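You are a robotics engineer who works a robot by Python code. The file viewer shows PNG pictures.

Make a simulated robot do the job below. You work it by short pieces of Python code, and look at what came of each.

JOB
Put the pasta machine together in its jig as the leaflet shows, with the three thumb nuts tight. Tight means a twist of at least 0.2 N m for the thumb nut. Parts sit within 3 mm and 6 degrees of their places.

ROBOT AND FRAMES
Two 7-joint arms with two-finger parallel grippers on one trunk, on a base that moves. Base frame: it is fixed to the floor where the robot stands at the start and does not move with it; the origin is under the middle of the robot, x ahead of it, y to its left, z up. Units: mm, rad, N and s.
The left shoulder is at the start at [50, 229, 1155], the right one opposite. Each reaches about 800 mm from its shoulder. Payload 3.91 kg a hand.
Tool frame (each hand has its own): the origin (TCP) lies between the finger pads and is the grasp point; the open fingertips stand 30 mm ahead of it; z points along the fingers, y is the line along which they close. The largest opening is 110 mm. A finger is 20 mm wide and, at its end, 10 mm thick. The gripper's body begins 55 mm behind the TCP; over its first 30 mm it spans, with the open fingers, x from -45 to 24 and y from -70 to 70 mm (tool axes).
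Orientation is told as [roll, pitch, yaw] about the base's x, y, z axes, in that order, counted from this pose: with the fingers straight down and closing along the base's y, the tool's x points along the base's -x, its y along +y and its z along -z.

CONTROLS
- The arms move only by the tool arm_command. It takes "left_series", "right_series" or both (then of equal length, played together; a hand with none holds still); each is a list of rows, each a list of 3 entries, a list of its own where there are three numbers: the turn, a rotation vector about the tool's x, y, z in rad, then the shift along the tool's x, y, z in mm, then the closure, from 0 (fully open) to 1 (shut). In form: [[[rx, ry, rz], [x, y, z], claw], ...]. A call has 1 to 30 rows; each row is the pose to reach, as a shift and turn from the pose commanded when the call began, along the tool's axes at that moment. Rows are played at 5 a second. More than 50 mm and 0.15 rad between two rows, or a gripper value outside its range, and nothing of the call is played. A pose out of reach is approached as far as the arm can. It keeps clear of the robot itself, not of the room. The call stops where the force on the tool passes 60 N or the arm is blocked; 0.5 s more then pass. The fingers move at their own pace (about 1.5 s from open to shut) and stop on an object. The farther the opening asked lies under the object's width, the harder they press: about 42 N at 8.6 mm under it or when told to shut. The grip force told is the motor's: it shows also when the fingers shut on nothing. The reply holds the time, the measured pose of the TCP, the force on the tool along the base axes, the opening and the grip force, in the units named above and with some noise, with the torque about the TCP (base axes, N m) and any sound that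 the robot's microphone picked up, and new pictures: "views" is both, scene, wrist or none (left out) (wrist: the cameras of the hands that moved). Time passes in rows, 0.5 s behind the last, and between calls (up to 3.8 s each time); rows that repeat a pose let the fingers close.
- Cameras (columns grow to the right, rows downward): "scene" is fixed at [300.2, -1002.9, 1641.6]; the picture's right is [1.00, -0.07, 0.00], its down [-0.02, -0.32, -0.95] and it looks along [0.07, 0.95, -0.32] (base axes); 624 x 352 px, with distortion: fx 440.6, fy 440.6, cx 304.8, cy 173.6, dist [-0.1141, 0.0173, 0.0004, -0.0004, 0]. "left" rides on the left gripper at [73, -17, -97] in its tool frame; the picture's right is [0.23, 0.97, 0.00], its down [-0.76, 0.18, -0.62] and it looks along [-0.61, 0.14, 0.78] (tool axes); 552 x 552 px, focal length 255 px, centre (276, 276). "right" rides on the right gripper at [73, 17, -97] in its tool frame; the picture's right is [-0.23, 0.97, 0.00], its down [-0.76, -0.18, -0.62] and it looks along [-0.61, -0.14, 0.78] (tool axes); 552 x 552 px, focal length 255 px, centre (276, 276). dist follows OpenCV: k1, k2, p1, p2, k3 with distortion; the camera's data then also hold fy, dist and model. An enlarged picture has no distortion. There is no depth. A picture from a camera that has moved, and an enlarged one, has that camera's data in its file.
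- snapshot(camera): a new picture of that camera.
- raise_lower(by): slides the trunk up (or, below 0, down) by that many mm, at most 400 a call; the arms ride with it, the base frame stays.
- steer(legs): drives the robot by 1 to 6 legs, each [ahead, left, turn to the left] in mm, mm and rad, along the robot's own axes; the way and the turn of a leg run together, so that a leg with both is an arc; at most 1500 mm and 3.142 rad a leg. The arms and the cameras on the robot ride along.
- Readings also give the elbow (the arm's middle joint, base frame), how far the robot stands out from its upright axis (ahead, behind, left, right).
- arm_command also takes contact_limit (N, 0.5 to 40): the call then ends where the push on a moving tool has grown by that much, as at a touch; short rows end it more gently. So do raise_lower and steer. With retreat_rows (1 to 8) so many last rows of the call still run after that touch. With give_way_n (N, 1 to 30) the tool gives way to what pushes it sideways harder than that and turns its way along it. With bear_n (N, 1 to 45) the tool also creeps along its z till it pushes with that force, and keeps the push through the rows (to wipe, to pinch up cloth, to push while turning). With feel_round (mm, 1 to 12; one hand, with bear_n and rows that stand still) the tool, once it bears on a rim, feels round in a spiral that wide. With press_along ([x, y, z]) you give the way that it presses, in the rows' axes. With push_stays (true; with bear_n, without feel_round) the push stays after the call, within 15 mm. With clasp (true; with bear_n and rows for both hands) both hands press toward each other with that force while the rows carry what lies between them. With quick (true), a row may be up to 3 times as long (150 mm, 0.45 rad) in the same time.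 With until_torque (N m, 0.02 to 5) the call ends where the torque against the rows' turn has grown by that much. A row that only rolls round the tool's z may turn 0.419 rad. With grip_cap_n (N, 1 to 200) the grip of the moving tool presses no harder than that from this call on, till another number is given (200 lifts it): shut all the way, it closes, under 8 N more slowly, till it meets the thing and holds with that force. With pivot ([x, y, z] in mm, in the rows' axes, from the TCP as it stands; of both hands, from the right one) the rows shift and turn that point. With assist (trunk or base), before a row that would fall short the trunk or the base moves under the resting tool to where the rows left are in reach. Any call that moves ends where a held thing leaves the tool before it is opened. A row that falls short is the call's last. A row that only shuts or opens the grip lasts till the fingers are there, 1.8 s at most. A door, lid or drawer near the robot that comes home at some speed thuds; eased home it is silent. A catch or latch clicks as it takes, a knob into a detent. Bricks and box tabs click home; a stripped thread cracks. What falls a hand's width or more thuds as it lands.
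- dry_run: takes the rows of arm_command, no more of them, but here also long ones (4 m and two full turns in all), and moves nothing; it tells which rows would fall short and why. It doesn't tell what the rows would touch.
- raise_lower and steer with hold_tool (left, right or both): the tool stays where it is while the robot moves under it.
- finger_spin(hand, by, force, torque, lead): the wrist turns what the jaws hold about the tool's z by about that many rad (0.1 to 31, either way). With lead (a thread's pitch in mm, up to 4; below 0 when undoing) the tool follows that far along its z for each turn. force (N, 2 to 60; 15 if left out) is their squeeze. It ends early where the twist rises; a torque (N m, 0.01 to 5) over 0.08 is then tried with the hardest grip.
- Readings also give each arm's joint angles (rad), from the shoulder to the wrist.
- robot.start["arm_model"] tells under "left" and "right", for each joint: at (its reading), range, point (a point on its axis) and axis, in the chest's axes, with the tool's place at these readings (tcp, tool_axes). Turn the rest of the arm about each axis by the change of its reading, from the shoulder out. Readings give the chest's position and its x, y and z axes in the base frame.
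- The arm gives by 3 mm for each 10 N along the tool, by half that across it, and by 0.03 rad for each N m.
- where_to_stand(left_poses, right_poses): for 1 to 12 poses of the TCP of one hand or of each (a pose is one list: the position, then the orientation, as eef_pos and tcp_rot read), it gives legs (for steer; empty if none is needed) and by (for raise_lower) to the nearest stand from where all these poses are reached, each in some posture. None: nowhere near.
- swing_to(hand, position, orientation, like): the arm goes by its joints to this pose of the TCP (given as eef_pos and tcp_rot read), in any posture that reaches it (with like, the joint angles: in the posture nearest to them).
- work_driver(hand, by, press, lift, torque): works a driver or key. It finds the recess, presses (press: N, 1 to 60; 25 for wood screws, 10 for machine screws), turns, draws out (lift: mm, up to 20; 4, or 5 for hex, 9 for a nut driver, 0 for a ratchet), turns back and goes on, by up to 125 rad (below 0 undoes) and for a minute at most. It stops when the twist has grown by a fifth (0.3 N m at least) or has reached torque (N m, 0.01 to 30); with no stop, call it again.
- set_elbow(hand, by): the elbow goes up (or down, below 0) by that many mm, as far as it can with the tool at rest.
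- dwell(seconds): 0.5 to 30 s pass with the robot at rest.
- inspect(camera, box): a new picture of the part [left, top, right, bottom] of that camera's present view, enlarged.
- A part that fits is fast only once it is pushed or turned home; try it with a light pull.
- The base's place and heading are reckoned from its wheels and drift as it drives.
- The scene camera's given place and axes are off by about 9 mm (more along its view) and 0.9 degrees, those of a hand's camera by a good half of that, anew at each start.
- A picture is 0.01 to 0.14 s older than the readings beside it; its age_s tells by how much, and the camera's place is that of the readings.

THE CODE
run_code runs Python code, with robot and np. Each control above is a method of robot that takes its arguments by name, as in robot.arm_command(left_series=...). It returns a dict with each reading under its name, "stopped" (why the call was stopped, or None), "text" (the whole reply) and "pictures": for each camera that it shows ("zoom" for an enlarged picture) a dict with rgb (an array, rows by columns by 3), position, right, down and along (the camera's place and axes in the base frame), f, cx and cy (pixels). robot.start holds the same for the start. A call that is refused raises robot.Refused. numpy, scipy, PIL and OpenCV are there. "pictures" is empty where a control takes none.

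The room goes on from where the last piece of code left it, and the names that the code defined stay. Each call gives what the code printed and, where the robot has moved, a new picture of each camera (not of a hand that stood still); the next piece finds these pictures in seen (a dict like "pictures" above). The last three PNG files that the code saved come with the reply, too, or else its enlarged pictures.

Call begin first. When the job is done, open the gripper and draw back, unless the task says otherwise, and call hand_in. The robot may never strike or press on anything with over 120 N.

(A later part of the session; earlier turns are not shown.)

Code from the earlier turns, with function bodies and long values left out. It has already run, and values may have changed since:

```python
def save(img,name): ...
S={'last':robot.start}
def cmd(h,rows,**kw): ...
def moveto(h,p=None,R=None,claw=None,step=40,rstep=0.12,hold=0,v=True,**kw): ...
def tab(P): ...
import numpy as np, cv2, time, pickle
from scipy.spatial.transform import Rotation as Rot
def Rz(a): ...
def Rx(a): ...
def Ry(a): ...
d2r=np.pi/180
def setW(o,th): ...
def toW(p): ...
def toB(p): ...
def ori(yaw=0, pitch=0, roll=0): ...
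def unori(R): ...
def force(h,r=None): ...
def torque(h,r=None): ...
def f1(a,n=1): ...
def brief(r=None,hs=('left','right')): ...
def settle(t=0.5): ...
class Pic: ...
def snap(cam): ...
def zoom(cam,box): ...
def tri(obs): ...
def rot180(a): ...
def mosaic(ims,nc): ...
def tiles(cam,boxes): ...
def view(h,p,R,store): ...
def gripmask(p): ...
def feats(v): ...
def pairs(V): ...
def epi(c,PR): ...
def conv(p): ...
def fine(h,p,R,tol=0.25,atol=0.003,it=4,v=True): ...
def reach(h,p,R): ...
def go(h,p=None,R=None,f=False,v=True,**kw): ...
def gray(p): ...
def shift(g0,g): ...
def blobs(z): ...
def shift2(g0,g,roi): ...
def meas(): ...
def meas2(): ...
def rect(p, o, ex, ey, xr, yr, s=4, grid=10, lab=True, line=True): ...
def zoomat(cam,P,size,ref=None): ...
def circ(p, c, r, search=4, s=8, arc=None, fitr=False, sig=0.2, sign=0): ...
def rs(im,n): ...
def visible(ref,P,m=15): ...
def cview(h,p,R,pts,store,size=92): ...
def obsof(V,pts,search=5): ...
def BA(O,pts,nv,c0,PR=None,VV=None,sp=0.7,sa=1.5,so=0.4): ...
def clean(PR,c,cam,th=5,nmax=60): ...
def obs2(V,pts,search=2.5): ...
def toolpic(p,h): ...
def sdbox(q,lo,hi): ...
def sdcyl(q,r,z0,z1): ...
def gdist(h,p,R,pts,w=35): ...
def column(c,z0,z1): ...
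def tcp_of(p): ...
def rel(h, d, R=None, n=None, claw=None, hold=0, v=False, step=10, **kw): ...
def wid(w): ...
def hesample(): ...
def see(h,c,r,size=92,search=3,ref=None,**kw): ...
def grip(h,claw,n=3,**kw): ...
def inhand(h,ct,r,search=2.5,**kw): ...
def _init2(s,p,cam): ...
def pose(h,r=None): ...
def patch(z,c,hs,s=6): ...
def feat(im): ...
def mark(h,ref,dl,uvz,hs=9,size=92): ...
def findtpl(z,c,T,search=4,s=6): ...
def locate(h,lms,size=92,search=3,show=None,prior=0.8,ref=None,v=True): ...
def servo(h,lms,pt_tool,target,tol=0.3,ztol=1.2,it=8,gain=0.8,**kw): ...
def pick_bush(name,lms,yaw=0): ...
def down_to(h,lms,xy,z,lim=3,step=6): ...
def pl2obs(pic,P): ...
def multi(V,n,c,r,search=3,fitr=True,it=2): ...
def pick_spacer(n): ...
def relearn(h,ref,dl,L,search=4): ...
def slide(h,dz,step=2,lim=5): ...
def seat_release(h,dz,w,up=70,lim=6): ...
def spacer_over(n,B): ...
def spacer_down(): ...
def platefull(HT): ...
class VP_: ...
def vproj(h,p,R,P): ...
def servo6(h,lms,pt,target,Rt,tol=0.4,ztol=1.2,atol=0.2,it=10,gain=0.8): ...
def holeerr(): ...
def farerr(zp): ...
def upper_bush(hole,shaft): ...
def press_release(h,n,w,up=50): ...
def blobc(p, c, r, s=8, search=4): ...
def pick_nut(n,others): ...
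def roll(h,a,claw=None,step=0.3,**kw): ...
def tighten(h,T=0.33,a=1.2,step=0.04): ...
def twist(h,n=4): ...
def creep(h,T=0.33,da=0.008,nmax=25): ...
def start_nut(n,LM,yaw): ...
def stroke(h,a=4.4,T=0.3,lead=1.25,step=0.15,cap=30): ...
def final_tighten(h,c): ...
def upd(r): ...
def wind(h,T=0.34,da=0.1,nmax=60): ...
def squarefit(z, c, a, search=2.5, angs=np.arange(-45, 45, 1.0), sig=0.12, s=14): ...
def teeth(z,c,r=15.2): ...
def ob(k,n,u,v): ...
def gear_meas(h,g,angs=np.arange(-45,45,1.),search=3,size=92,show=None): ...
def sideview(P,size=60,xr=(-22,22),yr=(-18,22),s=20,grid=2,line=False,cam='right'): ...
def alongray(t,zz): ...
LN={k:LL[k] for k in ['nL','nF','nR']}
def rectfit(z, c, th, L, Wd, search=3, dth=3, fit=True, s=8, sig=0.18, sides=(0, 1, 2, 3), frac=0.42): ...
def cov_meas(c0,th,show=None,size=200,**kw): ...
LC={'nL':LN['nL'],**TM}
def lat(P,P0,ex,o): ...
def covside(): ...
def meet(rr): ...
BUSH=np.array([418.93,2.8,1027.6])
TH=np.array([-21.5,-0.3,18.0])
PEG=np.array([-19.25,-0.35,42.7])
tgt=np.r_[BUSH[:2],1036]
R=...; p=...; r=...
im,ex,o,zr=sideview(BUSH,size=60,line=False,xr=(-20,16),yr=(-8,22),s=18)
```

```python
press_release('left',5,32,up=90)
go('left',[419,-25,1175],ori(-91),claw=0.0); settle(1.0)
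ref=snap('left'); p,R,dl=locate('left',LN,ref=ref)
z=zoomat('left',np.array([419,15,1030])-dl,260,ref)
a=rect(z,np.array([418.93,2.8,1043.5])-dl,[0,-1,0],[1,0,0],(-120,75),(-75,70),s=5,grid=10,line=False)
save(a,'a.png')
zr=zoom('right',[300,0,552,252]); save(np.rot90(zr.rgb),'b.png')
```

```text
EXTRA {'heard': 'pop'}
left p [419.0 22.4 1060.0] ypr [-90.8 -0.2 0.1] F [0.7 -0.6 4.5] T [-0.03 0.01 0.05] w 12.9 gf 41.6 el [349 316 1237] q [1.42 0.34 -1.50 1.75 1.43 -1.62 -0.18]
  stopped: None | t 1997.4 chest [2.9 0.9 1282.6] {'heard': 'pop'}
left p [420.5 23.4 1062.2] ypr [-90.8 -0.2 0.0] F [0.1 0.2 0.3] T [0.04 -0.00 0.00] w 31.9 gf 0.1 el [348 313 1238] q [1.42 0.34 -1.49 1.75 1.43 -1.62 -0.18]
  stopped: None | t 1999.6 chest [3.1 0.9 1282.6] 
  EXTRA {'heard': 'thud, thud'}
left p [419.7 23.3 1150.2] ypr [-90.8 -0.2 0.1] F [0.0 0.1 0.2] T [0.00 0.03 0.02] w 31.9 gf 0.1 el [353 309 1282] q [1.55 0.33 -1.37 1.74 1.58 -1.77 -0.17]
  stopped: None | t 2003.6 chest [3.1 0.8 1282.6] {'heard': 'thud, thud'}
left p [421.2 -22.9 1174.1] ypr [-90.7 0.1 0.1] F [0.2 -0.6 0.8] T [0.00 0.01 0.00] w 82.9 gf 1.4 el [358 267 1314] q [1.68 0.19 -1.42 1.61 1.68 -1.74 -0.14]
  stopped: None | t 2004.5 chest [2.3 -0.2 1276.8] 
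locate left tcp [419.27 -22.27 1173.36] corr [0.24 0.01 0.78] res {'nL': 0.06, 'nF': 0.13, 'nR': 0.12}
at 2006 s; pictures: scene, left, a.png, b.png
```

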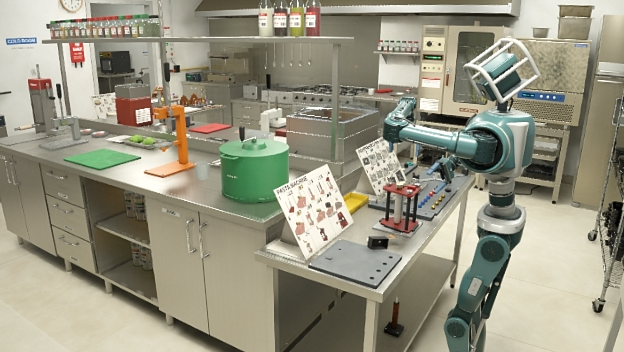

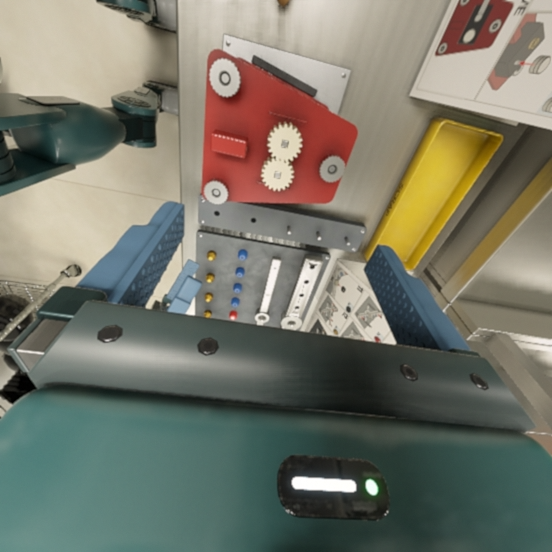

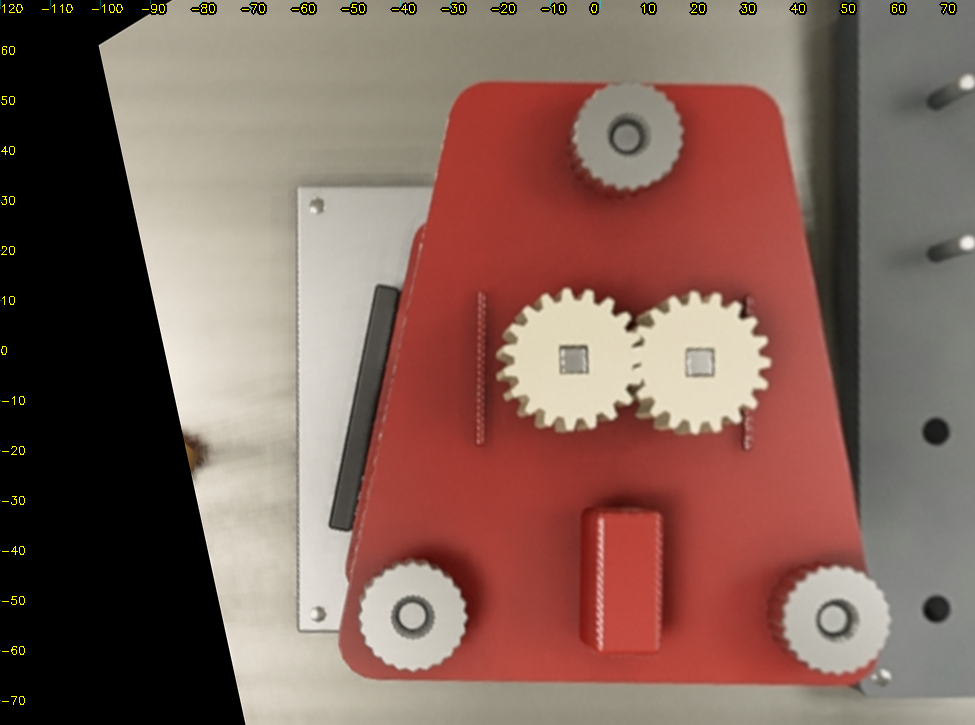

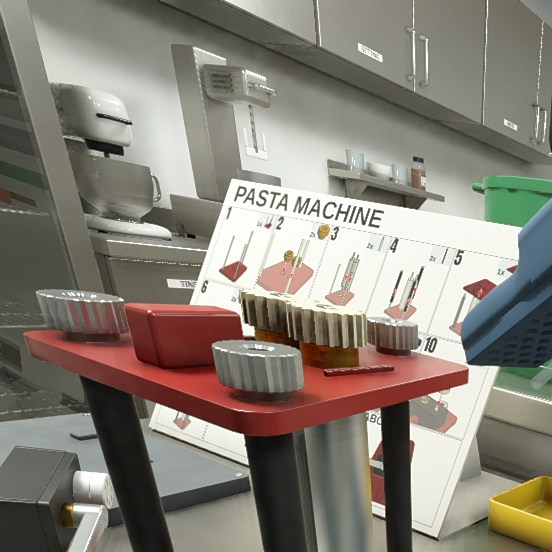

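```python
rr=snap('right'); sc=zoom('scene',[340,190,440,270])
save(np.hstack([np.rot90(rr.rgb),cv2.resize(sc.rgb,(690,552))]),'b.png')
go('left',[419,100,1150],ori(-90),v=False); settle(1.0)
ref=snap('left'); 
z=zoomat('left',[400,170,820],260,ref)
save(np.hstack([ref.rgb,z.rgb]),'a.png')
```

```text
at 2009 s; pictures: scene, left, b.png, a.png
```

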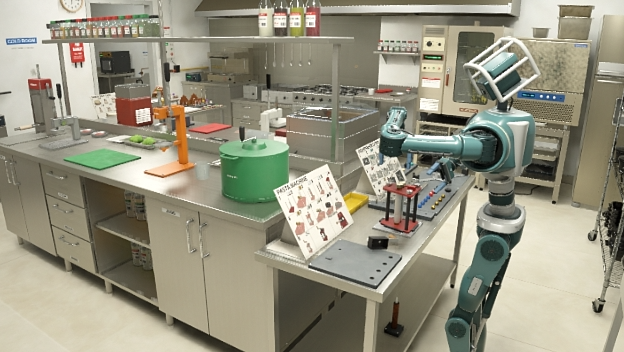

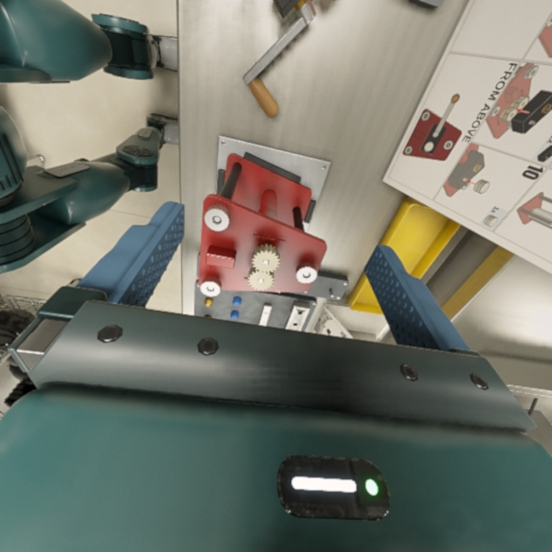

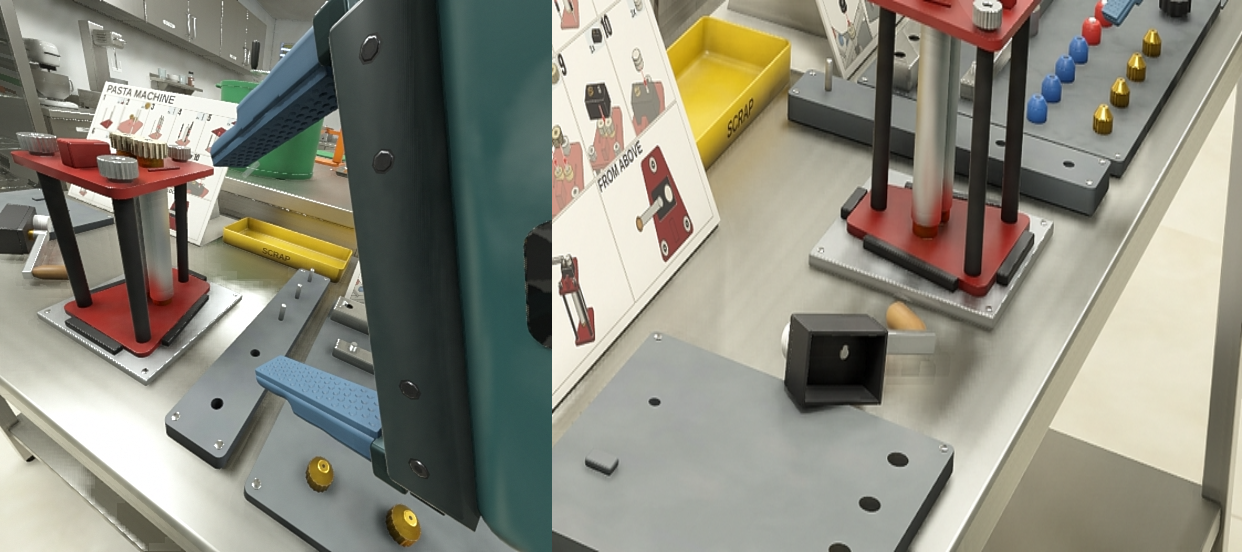

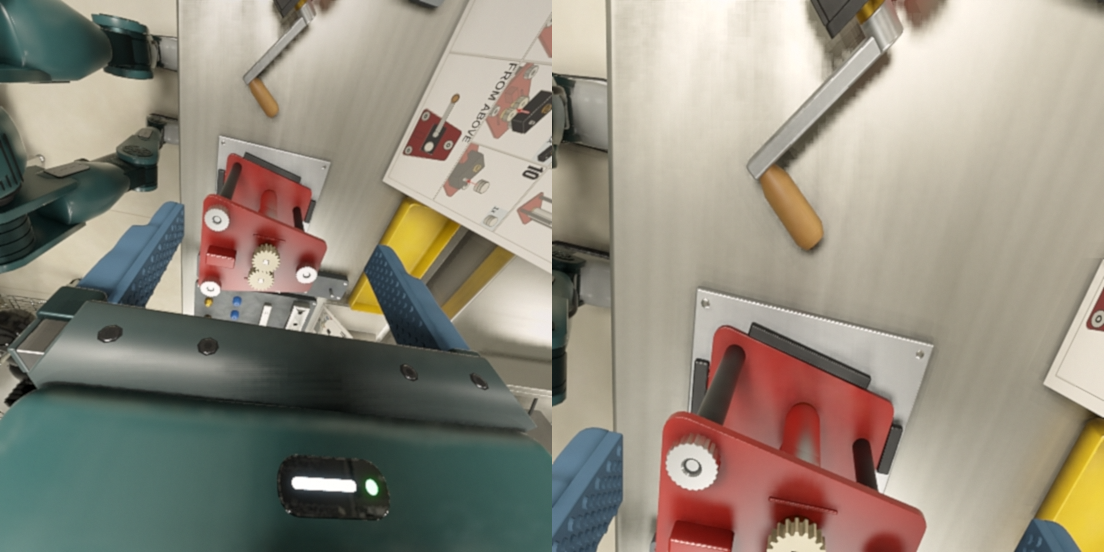

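```python
FV=[]
pts={'all':([410,215,830],0)}
go('left',[419,170,1120],ori(-90),v=False)
cview('left',[420,190,1040],ori(-90),pts,FV,size=260)
cview('left',[410,290,990],ori(-90,10),pts,FV,size=260)
cview('left',[440,225,1000],ori(-30,0),pts,FV,size=260)
cview('left',[380,235,985],ori(0,15),pts,FV,size=260)
save(np.vstack([np.hstack([rs(FV[0]['all'].rgb,700),rs(FV[1]['all'].rgb,700)]),np.hstack([rs(FV[2]['all'].rgb,700),rs(FV[3]['all'].rgb,700)])]),'a.png')
```

```text
[422.0 190.7 1038.8] [-89.8 -0.3 -0.1] ['all']
[411.2 293.7 992.2] [-89.9 9.7 0.4] ['all']
[437.3 221.3 999.2] [-30.2 0.1 -0.5] ['all']
[379.0 237.4 984.5] [0.1 15.1 -0.0] ['all']
at 2022 s; pictures: scene, left, a.png
```

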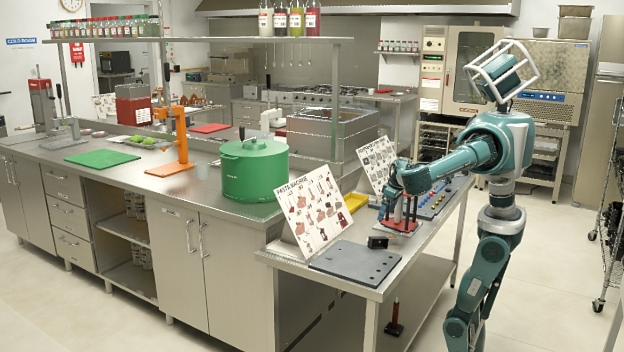

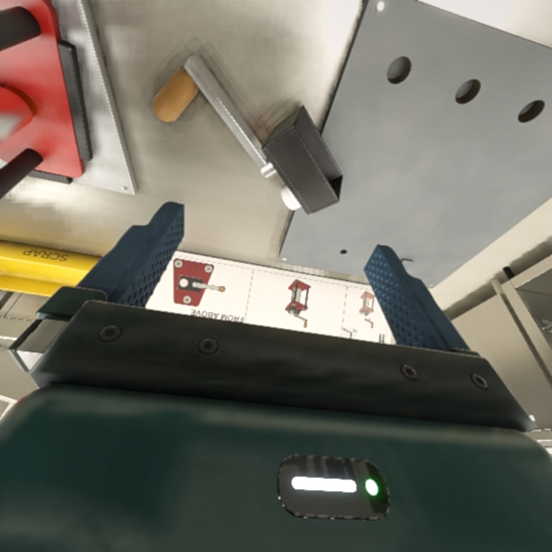

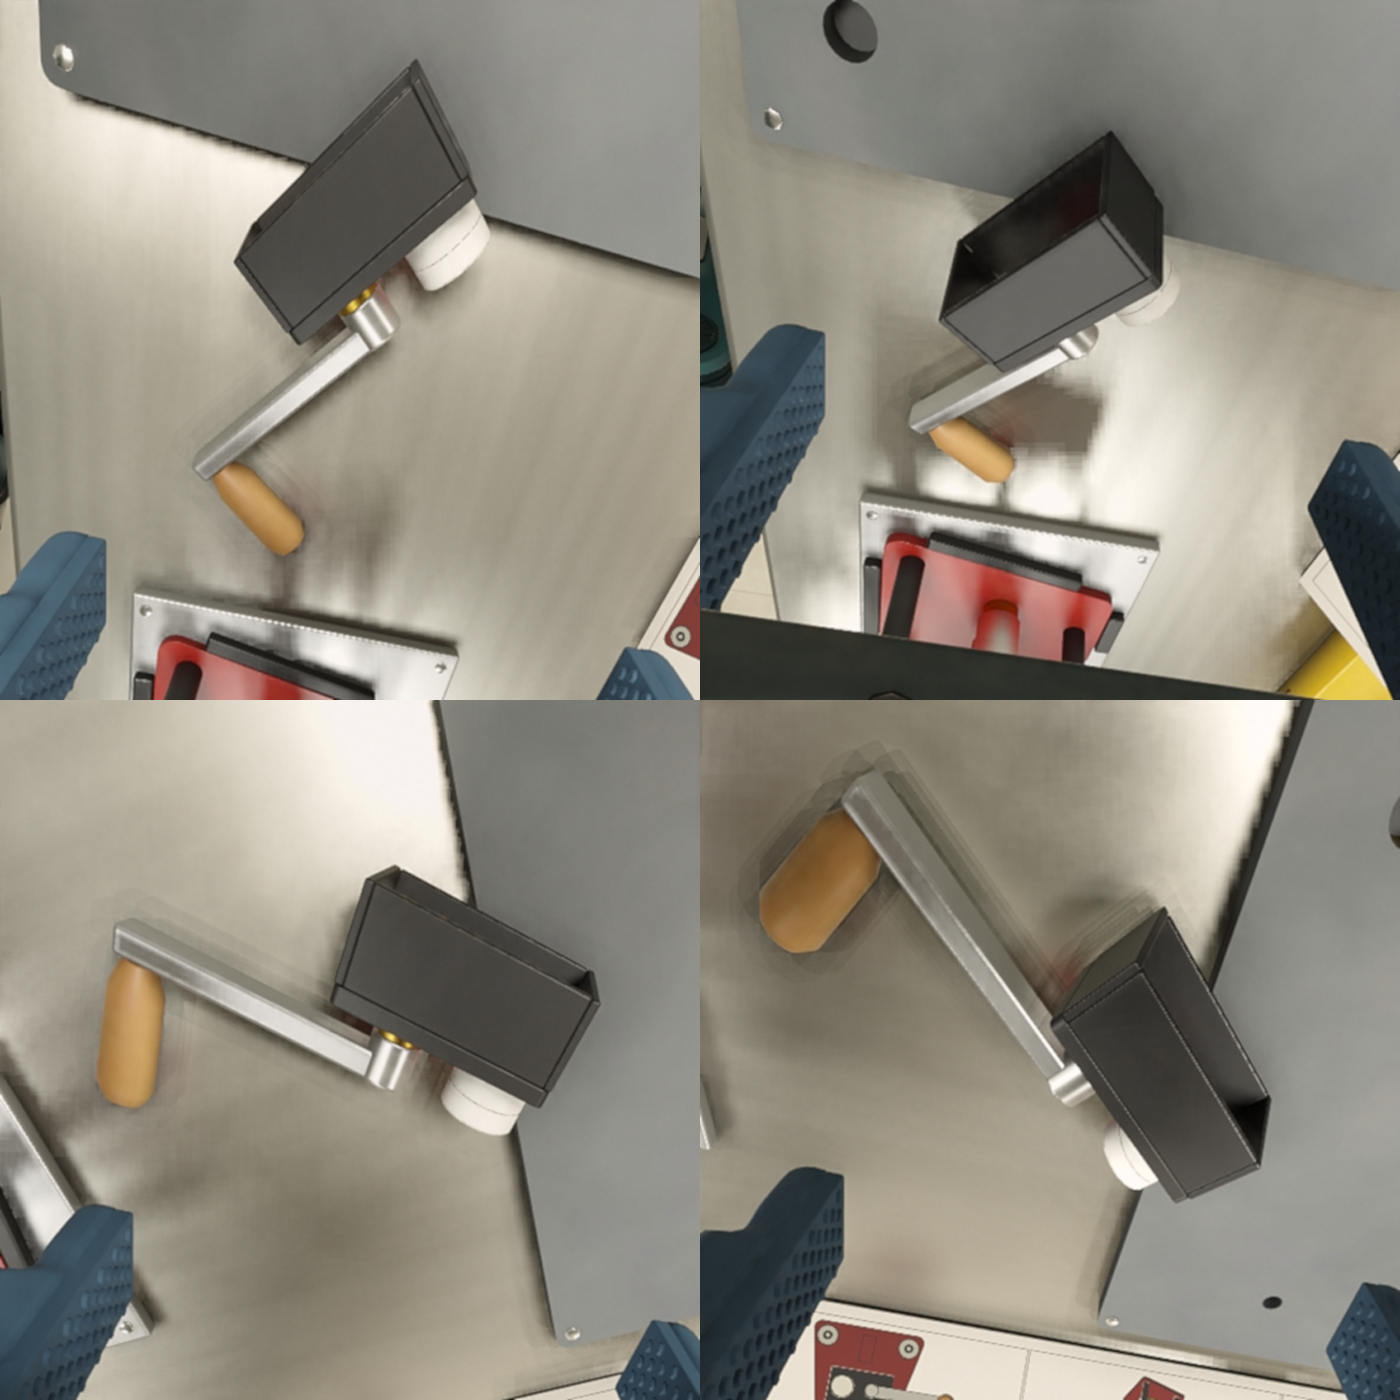

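```python
px={'A':[(235,262),(940,319),(365,879),(1141,962)],'B':[(411,77),(1103,213),(598,1001),(1261,1166)],'C':[(476,192),(1163,284),(541,1107),(1178,1202)],'D':[(299,343),(1003,371),(331,1000),(1054,1023)],
    'E':[(199,472),(914,424),(116,938),(848,800)]}
offs=[(0,0),(700,0),(0,700),(700,700)]
PTS={}
for n,L in px.items():
    PTS[n],res=tri([(FV[k]['all'],(u-offs[k][0])*552/700,(v-offs[k][1])*552/700) for k,(u,v) in enumerate(L)]); print(n,f1(PTS[n],1),f1(res,1))
mod={'A':[23,38,0],'B':[23,-38,0],'C':[22.5,-37.5,33.7],'D':[22.5,37.5,33.7],'E':[6.5,15+99,50.5]}
def kabsch(M,P):
    M=np.array(M,float);P=np.array(P,float); mm,pm=M.mean(0),P.mean(0); U,s_,Vt=np.linalg.svd((P-pm).T@(M-mm)); D=np.diag([1,1,np.linalg.det(U@Vt)]); R=U@D@Vt; return R,pm-R@mm
RF,OF=kabsch([mod[k] for k in mod],[PTS[k] for k in mod]); print(RF,OF,[f1(RF@np.array(mod[k])+OF-PTS[k],1) for k in mod])
def wire(z,RF,OF,sc=700):
    im=np.ascontiguousarray(rs(z.rgb,sc)); k=sc/z.rgb.shape[1]
    def ln(a,b,col=(0,255,0)):
        u=z.proj(OF+RF@np.array(a,float))*k; v=z.proj(OF+RF@np.array(b,float))*k; cv2.line(im,tuple(np.round(u).astype(int)),tuple(np.round(v).astype(int)),col,1,cv2.LINE_AA)
    def box(x,y,zz,col):
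        for a in x:
            for b in y: ln([a,b,zz[0]],[a,b,zz[1]],col)
            for c in zz: ln([a,y[0],c],[a,y[1],c],col)
        for b in y:
            for c in zz: ln([x[0],b,c],[x[1],b,c],col)
    box((-23,23),(-38,38),(0,33.8),(0,255,0)); box((-6.5,6.5),(15,114),(46,56),(255,0,255))
    return im
save(np.vstack([np.hstack([wire(FV[0]['all'],RF,OF),wire(FV[1]['all'],RF,OF)]),np.hstack([wire(FV[2]['all'],RF,OF),wire(FV[3]['all'],RF,OF)])]),'a.png')
am=robot.start['arm_model']['right']; print(am if len(str(am))<2500 else str(am)[:2500])
```

```text
A [365.3 235.8 855.8] [0.5 0.9 0.4 0.6]
B [411.7 291.9 868.2] [1.6 0.8 1.0 1.6]
C [438.4 271.7 862.4] [0.9 0.8 1.3 1.7]
D [390.9 215.6 850.8] [0.8 1.4 0.9 1.2]
E [355.6 149.5 820.7] [0.9 1.4 0.9 2.9]
[[ 0.011 -0.631  0.776]
 [-0.212 -0.76  -0.615]
 [ 0.977 -0.158 -0.142]] [388.275 268.842 839.466] ['[-0.8 -0.7 0.1]', '[0.7 0.9 -0.3]', '[-0.1 0.1 0.3]', '[0.1 -0.7 -0.1]', '[0.1 0.4 -0.1]']
{'at': [1.90101, 0.15307, -1.37759, 1.91864, -1.17897, 1.67813, -1.32191], 'range': [[-1.15192, 2.96706], [-0.40143, 2.56563], [-2.56563, 2.56563], [0.03491, 2.51327], [-2.86234, 2.86234], [-2.00713, 2.00713], [-3.00197, 3.00197]], 'point': [[50.0, -164.6, 0.0], [50.0, -229.0, 0.0], [136.9, -243.2, 29.8], [341.4, -256.8, 103.9], [336.1, -160.6, 121.8], [286.3, 36.0, 143.7], [286.3, 36.0, 88.7]], 'axis': [[0.0, -1.0, 0.0], [0.3242, 0.0, -0.946], [0.9349, -0.1524, 0.3204], [-0.3459, -0.1898, 0.9189], [-0.2442, 0.9638, 0.1072], [-0.9694, -0.2456, 0.0], [0.0, 0.0001, -1.0]], 'slides': [False, False, False, False, False, False, False], 'tcp': [286.3, 36.1, -46.3], 'tool_axes': [[-1.0, 0.0008, 0.0], [0.0008, 1.0, 0.0001], [0.0, 0.0001, -1.0]]}
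at 2022 s; pictures: a.png
```

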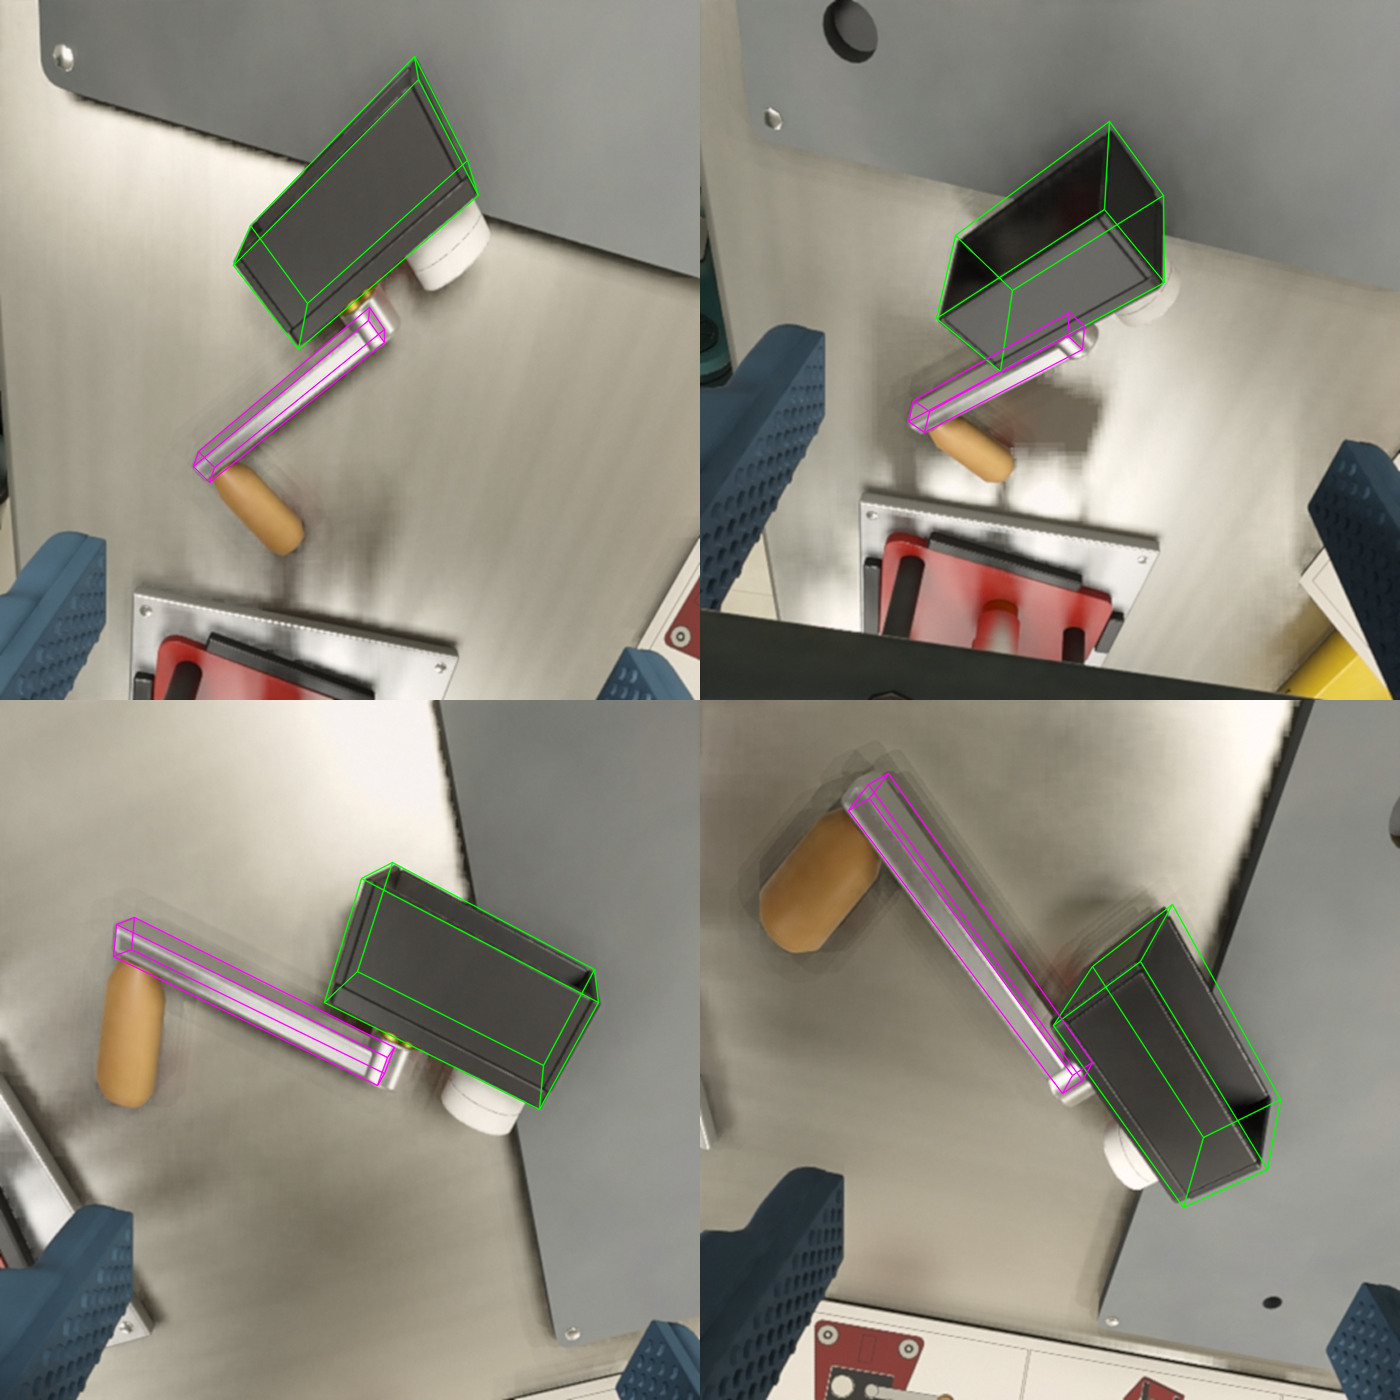

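```python
def Fori(al,pt,ph):
    # y_F at heading al, pitched down by pt; ph=0: x_F up, ph=90: z_F up
    a,b,c=np.radians([al,pt,ph]); y=np.array([np.cos(a)*np.cos(b),np.sin(a)*np.cos(b),-np.sin(b)]); up=np.array([np.cos(a)*np.sin(b),np.sin(a)*np.sin(b),np.cos(b)])
    x=Rot.from_rotvec(y*c).apply(up); return np.c_[x,y,np.cross(x,y)]
R_FR=np.array([[0,1,0],[0,0,1],[1,0,0.]])      # right tool axes in F: x=zF, y=xF, z=yF
R_FL=np.array([[0,0,-1],[-1,0,0],[0,1,0.]])    # left tool axes in F: x=-yF, y=zF, z=-xF
print(np.linalg.det(R_FR),np.linalg.det(R_FL))
P_FR=np.array([0,-8,11.]); P_FL=np.array([21,65,51.])
print('pick',f1(OF+RF@P_FL),f1(unori(RF@R_FL)),reach('left',OF+RF@(P_FL+[70,0,0]),RF@R_FL)[0])
for al,pt in [(75,15),(60,15),(75,25),(50,20)]:
    for ph in (0,15,90):
        Rf=Fori(al,pt,ph); pr=np.array([410,130,1110.]); Of=pr-Rf@P_FR
        ok,t=reach('right',pr,Rf@R_FR); s=f'{al} {pt} {ph} R {ok}'
        if ph<90: ok2,t2=reach('left',Of+Rf@P_FL,Rf@R_FL); s+=f' L {ok2}'
        print(s, '' if ok else t[:260])
```

```text
1.0 1.0
pick [387.1 183.7 842.4] [-129.7 -9.1 -8.3] True
75 15 0 R True L True 
75 15 15 R True L True 
75 15 90 R True 
60 15 0 R True L True 
60 15 15 R True L True 
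60 15 90 R True 
75 25 0 R True L True 
75 25 15 R True L True 
75 25 90 R True 
50 20 0 R False L True right hand would fall short: row 9, 10 (row 9: joint 5 at its end (1 is at the shoulder); short by 9.0 mm and 0.0 rad; another posture of the arm reaches the last pose; with assist the robot looks for a place from which the rows are in reach)
50 20 15 R False L True right hand would fall short: row 9, 10 (row 9: joint 5 at its end (1 is at the shoulder); short by 7.0 mm and 0.017 rad; another posture of the arm reaches the last pose; with assist the robot looks for a place from which the rows are in reach)
50 20 90 R False right hand would fall short: row 14, 15 (row 14: joint 5 at its end (1 is at the shoulder); short by 14.0 mm and 0.052 rad; another posture of the arm reaches the last pose; with assist the robot looks for a place from which the rows are in reach)
at 2022 s; pictures: scene
```

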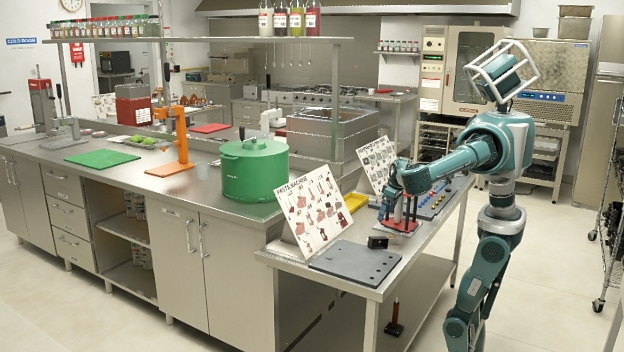

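```python
P_FL=np.array([21,60,51.]); RL=RF@R_FL
go('left',[400,230,1010],ori(-60,0),claw=wid(30),v=False)
go('left',OF+RF@(P_FL+[110,0,0]),RL,claw=wid(30),v=False)
go('left',OF+RF@(P_FL+[45,0,0]),RL,claw=wid(30)); settle(1.0)
ref=snap('left'); z=zoomat('left',OF+RF@np.array([0,45,45.]),300,ref)
p,R=tcp_of(ref); print(f1(RF.T@(p-OF),2))
a=wire(z,RF,OF)
z2=zoomat('left',OF+RF@np.array([6.5,65,51.]),140,ref)
b=rect(z2,OF+RF@np.array([6.0,0,0.]),RF[:,2],-RF[:,1],(33,68),(-105,-17.5),s=8,grid=5,line=False)
save(np.hstack([a,b]),'a.png')
```

```text
left p [389.6 178.5 888.8] ypr [-130.0 -9.2 -8.6] F [0.0 0.4 0.3] T [-0.02 0.01 -0.03] w 30.0 gf 0.0 el [296 401 1184] q [1.24 0.65 -1.82 1.83 1.13 -1.43 -0.95]
  stopped: None | t 2027.6 chest [1.5 0.4 1272.5] 
[67.34 61.50 48.82]
at 2029 s; pictures: scene, left, a.png
```

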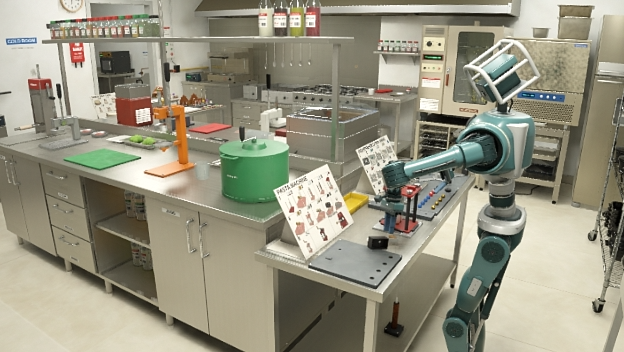

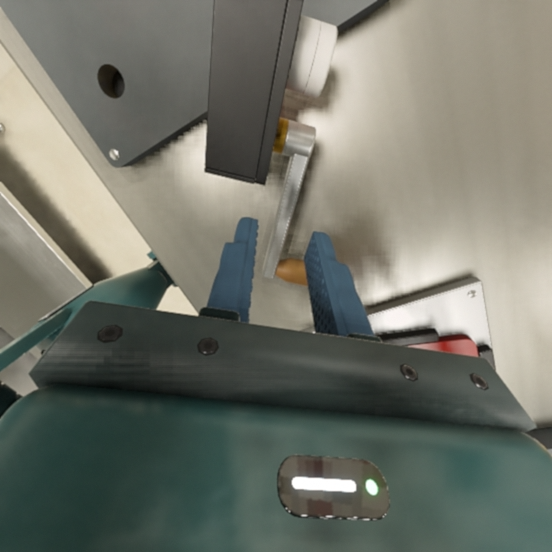

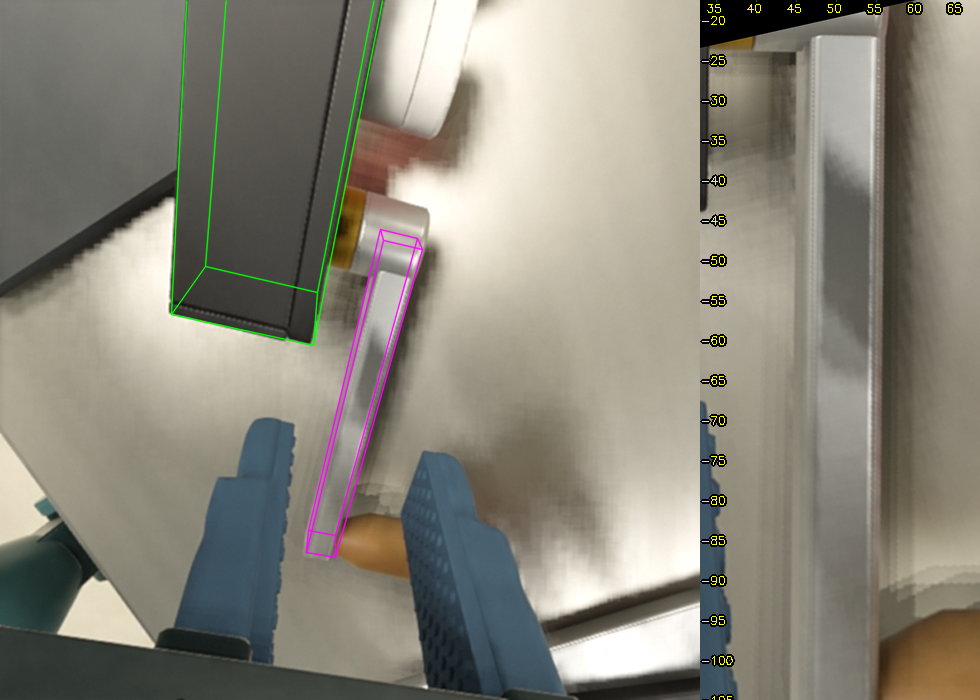

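```python
def armview(ref,show='a.png'):
    z=zoomat('left',OF+RF@np.array([0,45,45.]),300,ref); p,R=tcp_of(ref); print('tcp in F',f1(RF.T@(p-OF),2),f1(Rot.from_matrix((RF@R_FL).T@R).as_rotvec()/d2r,2))
    z2=zoomat('left',OF+RF@np.array([6.5,55,51.]),160,ref)
    b=rect(z2,OF+RF@np.array([6.0,0,0.]),RF[:,2],-RF[:,1],(33,68),(-105,-17.5),s=8,grid=5,line=False)
    save(np.hstack([wire(z,RF,OF),b]),show); return p,R
p,R=tcp_of(ref)
r=rel('left',OF+RF@np.array([21,60,51.4])-p,R=RL@R.T,step=4,contact_limit=4,v=True); settle(.6)
p,R=armview(snap('left'))
```

```text
left p [393.9 186.8 838.8] ypr [-129.4 -8.9 -8.0] F [0.6 -1.4 0.0] T [-0.04 -0.00 0.01] w 30.0 gf 0.0 el [294 393 1165] q [1.17 0.62 -1.87 1.72 1.07 -1.32 -0.98]
  stopped: None | t 2031.3 chest [3.2 0.3 1271.2] 
tcp in F [19.09 59.52 54.73] [-0.20 -0.22 -0.19]
at 2032 s; pictures: scene, left, a.png
```

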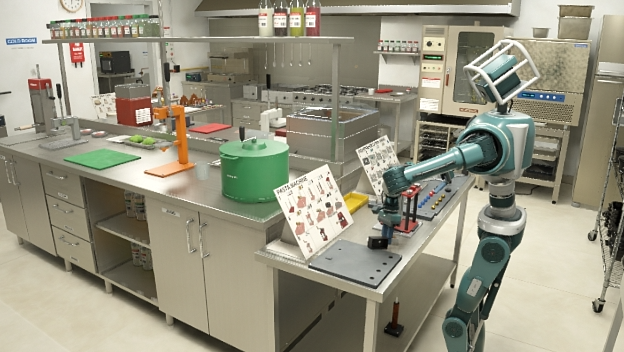

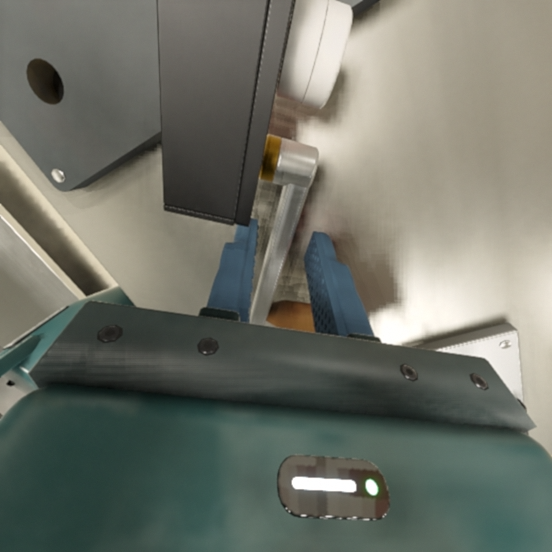

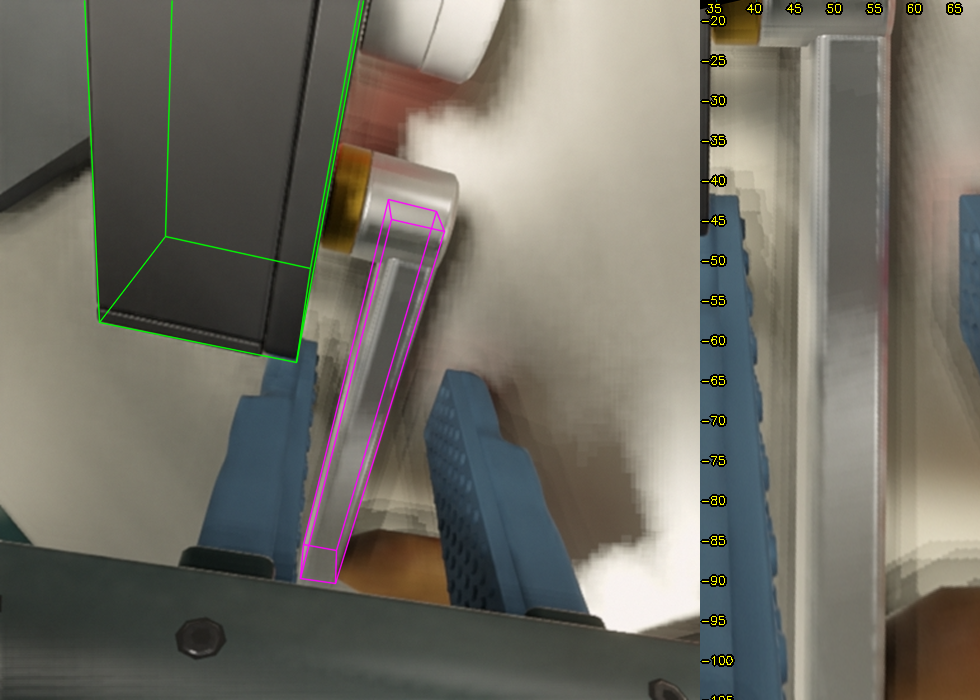

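```python
HEARD=[]
_upd0=upd
def upd(r):
    if r.get('heard'): HEARD.append(r['heard'])
    return _upd0(r)
def quiet(allowed=()):
    bad=[x for x in HEARD if x not in allowed]; HEARD.clear()
    if bad: raise RuntimeError('heard '+str(bad))
rel('left',RF@np.array([1.0,0,-2.2]),n=3,hold=1); settle(.5)
p,R=armview(snap('left'),'b.png')
grip('left',1.0,n=9,grip_cap_n=42); quiet()
p,R=armview(snap('left'),'b.png')
RFt=R.T@RF; OFt=R.T@(OF-p)
r=rel('left',[0,0,25],step=3,contact_limit=8,v=True); settle(.6); quiet()
ref=snap('left'); p,R=tcp_of(ref); RF,OF=R@RFt,p+R@OFt
armview(ref)
```

```text
tcp in F [18.15 59.97 53.02] [-0.26 -0.15 -0.19]
left p [391.3 187.8 841.6] ypr [-129.3 -8.8 -8.0] F [-0.1 -0.3 0.2] T [-0.06 0.01 -0.03] w 9.1 gf 41.8 el [291 394 1166] q [1.18 0.63 -1.87 1.73 1.07 -1.32 -0.97]
  stopped: None | t 2035.7 chest [3.2 0.3 1271.2] 
tcp in F [18.28 59.98 53.08] [-0.33 -0.16 -0.16]
left p [391.9 189.1 865.6] ypr [-129.3 -8.8 -8.0] F [-0.0 0.5 -1.2] T [-0.04 0.06 0.01] w 9.1 gf 41.7 el [291 405 1176] q [1.21 0.66 -1.85 1.79 1.10 -1.37 -0.97]
  stopped: None | t 2037.9 chest [3.2 0.4 1271.2] 
tcp in F [18.28 59.98 53.08] [-0.33 -0.16 -0.16]
at 2039 s; pictures: scene, left, b.png, a.png
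```

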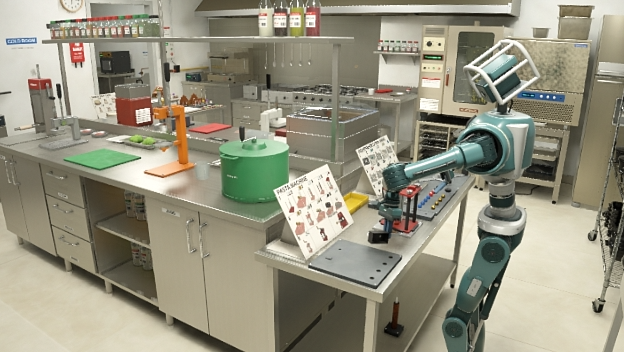

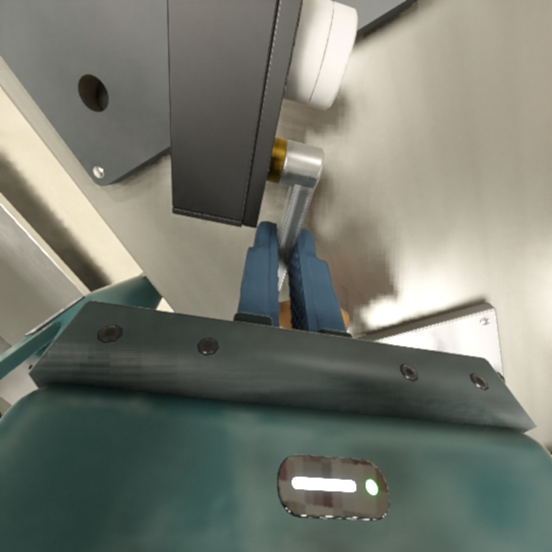

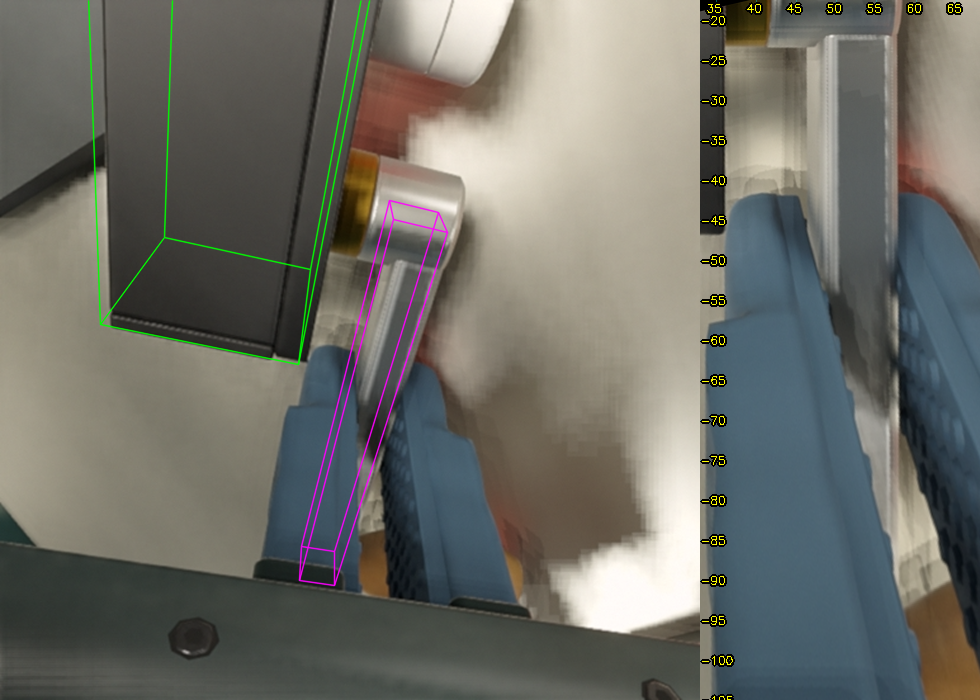

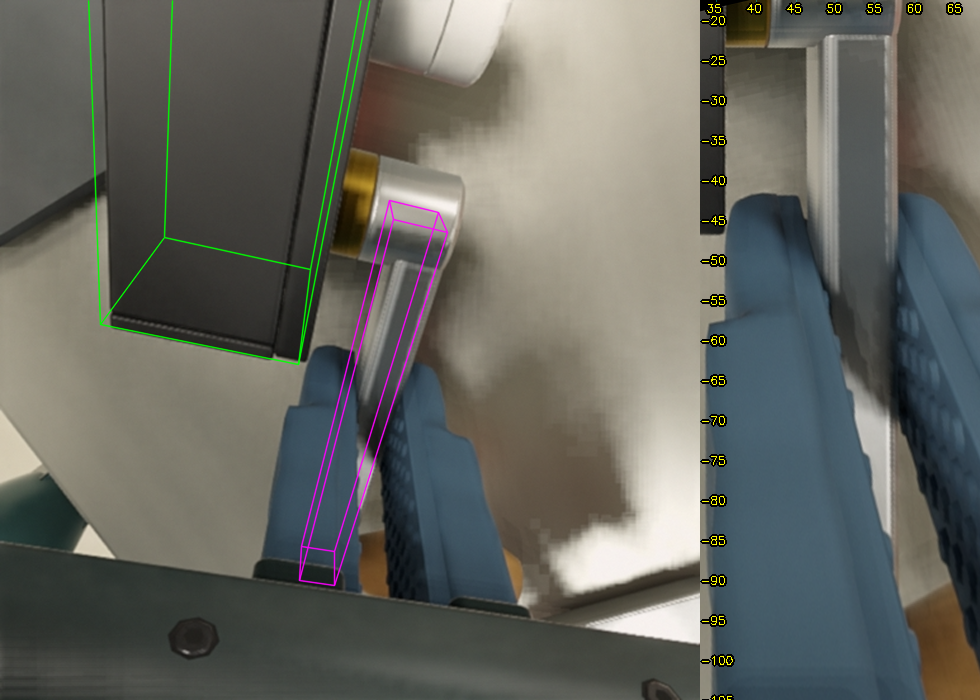

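```python
OFt=OFt+RFt@np.array([0,0,1.7])
def Fof(h,ref=None):
    p,R=tcp_of(ref or snap(h)); a,b=(RFt,OFt) if h=='left' else (RFr,OFr); return R@a,p+R@b
go('left',[410,260,940],pose('left')[1],step=15,v=False)
go('left',[420,340,980],ori(-110),step=20,v=False)
go('left',[420,340,1000],ori(-20),step=20,v=False)
go('left',[410,320,1040],ori(70),step=20,v=False); quiet()
RH_=Fori(75,15,5); OH_=np.array([410,130,1110.])-RH_@P_FR
RLh=RH_@RFt.T; pLh=OH_-RLh@OFt; print(f1(pLh),f1(unori(RLh)))
go('left',pLh,RLh,step=20); quiet()
p,R=pose('right')
go('right',[325,-210,1130],R,step=25,v=False)
go('right',OH_+RH_@(P_FR+[0,-130,0]),RH_@R_FR,step=25,claw=wid(75)); settle(1.0); quiet()
rl=snap('left'); rr=snap('right'); RF,OF=Fof('left',rl)
z=zoomat('right',OF+RF@np.array([0,0,25.]),200,rr)
save(np.hstack([wire(z,RF,OF),wire(rl,RF,OF)]),'a.png')
```

```text
[391.1 208.9 1113.4] [75.1 -14.8 5.4]
left p [389.4 209.1 1112.6] ypr [74.9 -14.8 5.4] F [0.2 -0.6 -0.7] T [0.02 0.01 -0.01] w 9.1 gf 42.3 el [232 485 1263] q [1.47 1.02 -1.39 1.98 1.81 -1.58 2.27]
  stopped: None | t 2050.2 chest [1.4 -0.5 1278.4] 
right p [378.0 12.0 1144.8] ypr [-16.3 -4.9 74.9] F [-0.5 0.1 0.7] T [0.03 -0.03 -0.01] w 75.4 gf 0.1 el [287 -411 1366] q [-1.15 2.48 0.78 2.26 -1.17 -0.38 -1.87]
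  stopped: None | t 2055.2 chest [1.6 0.6 1275.8]
at 2056 s; pictures: scene, right, left, a.png
```

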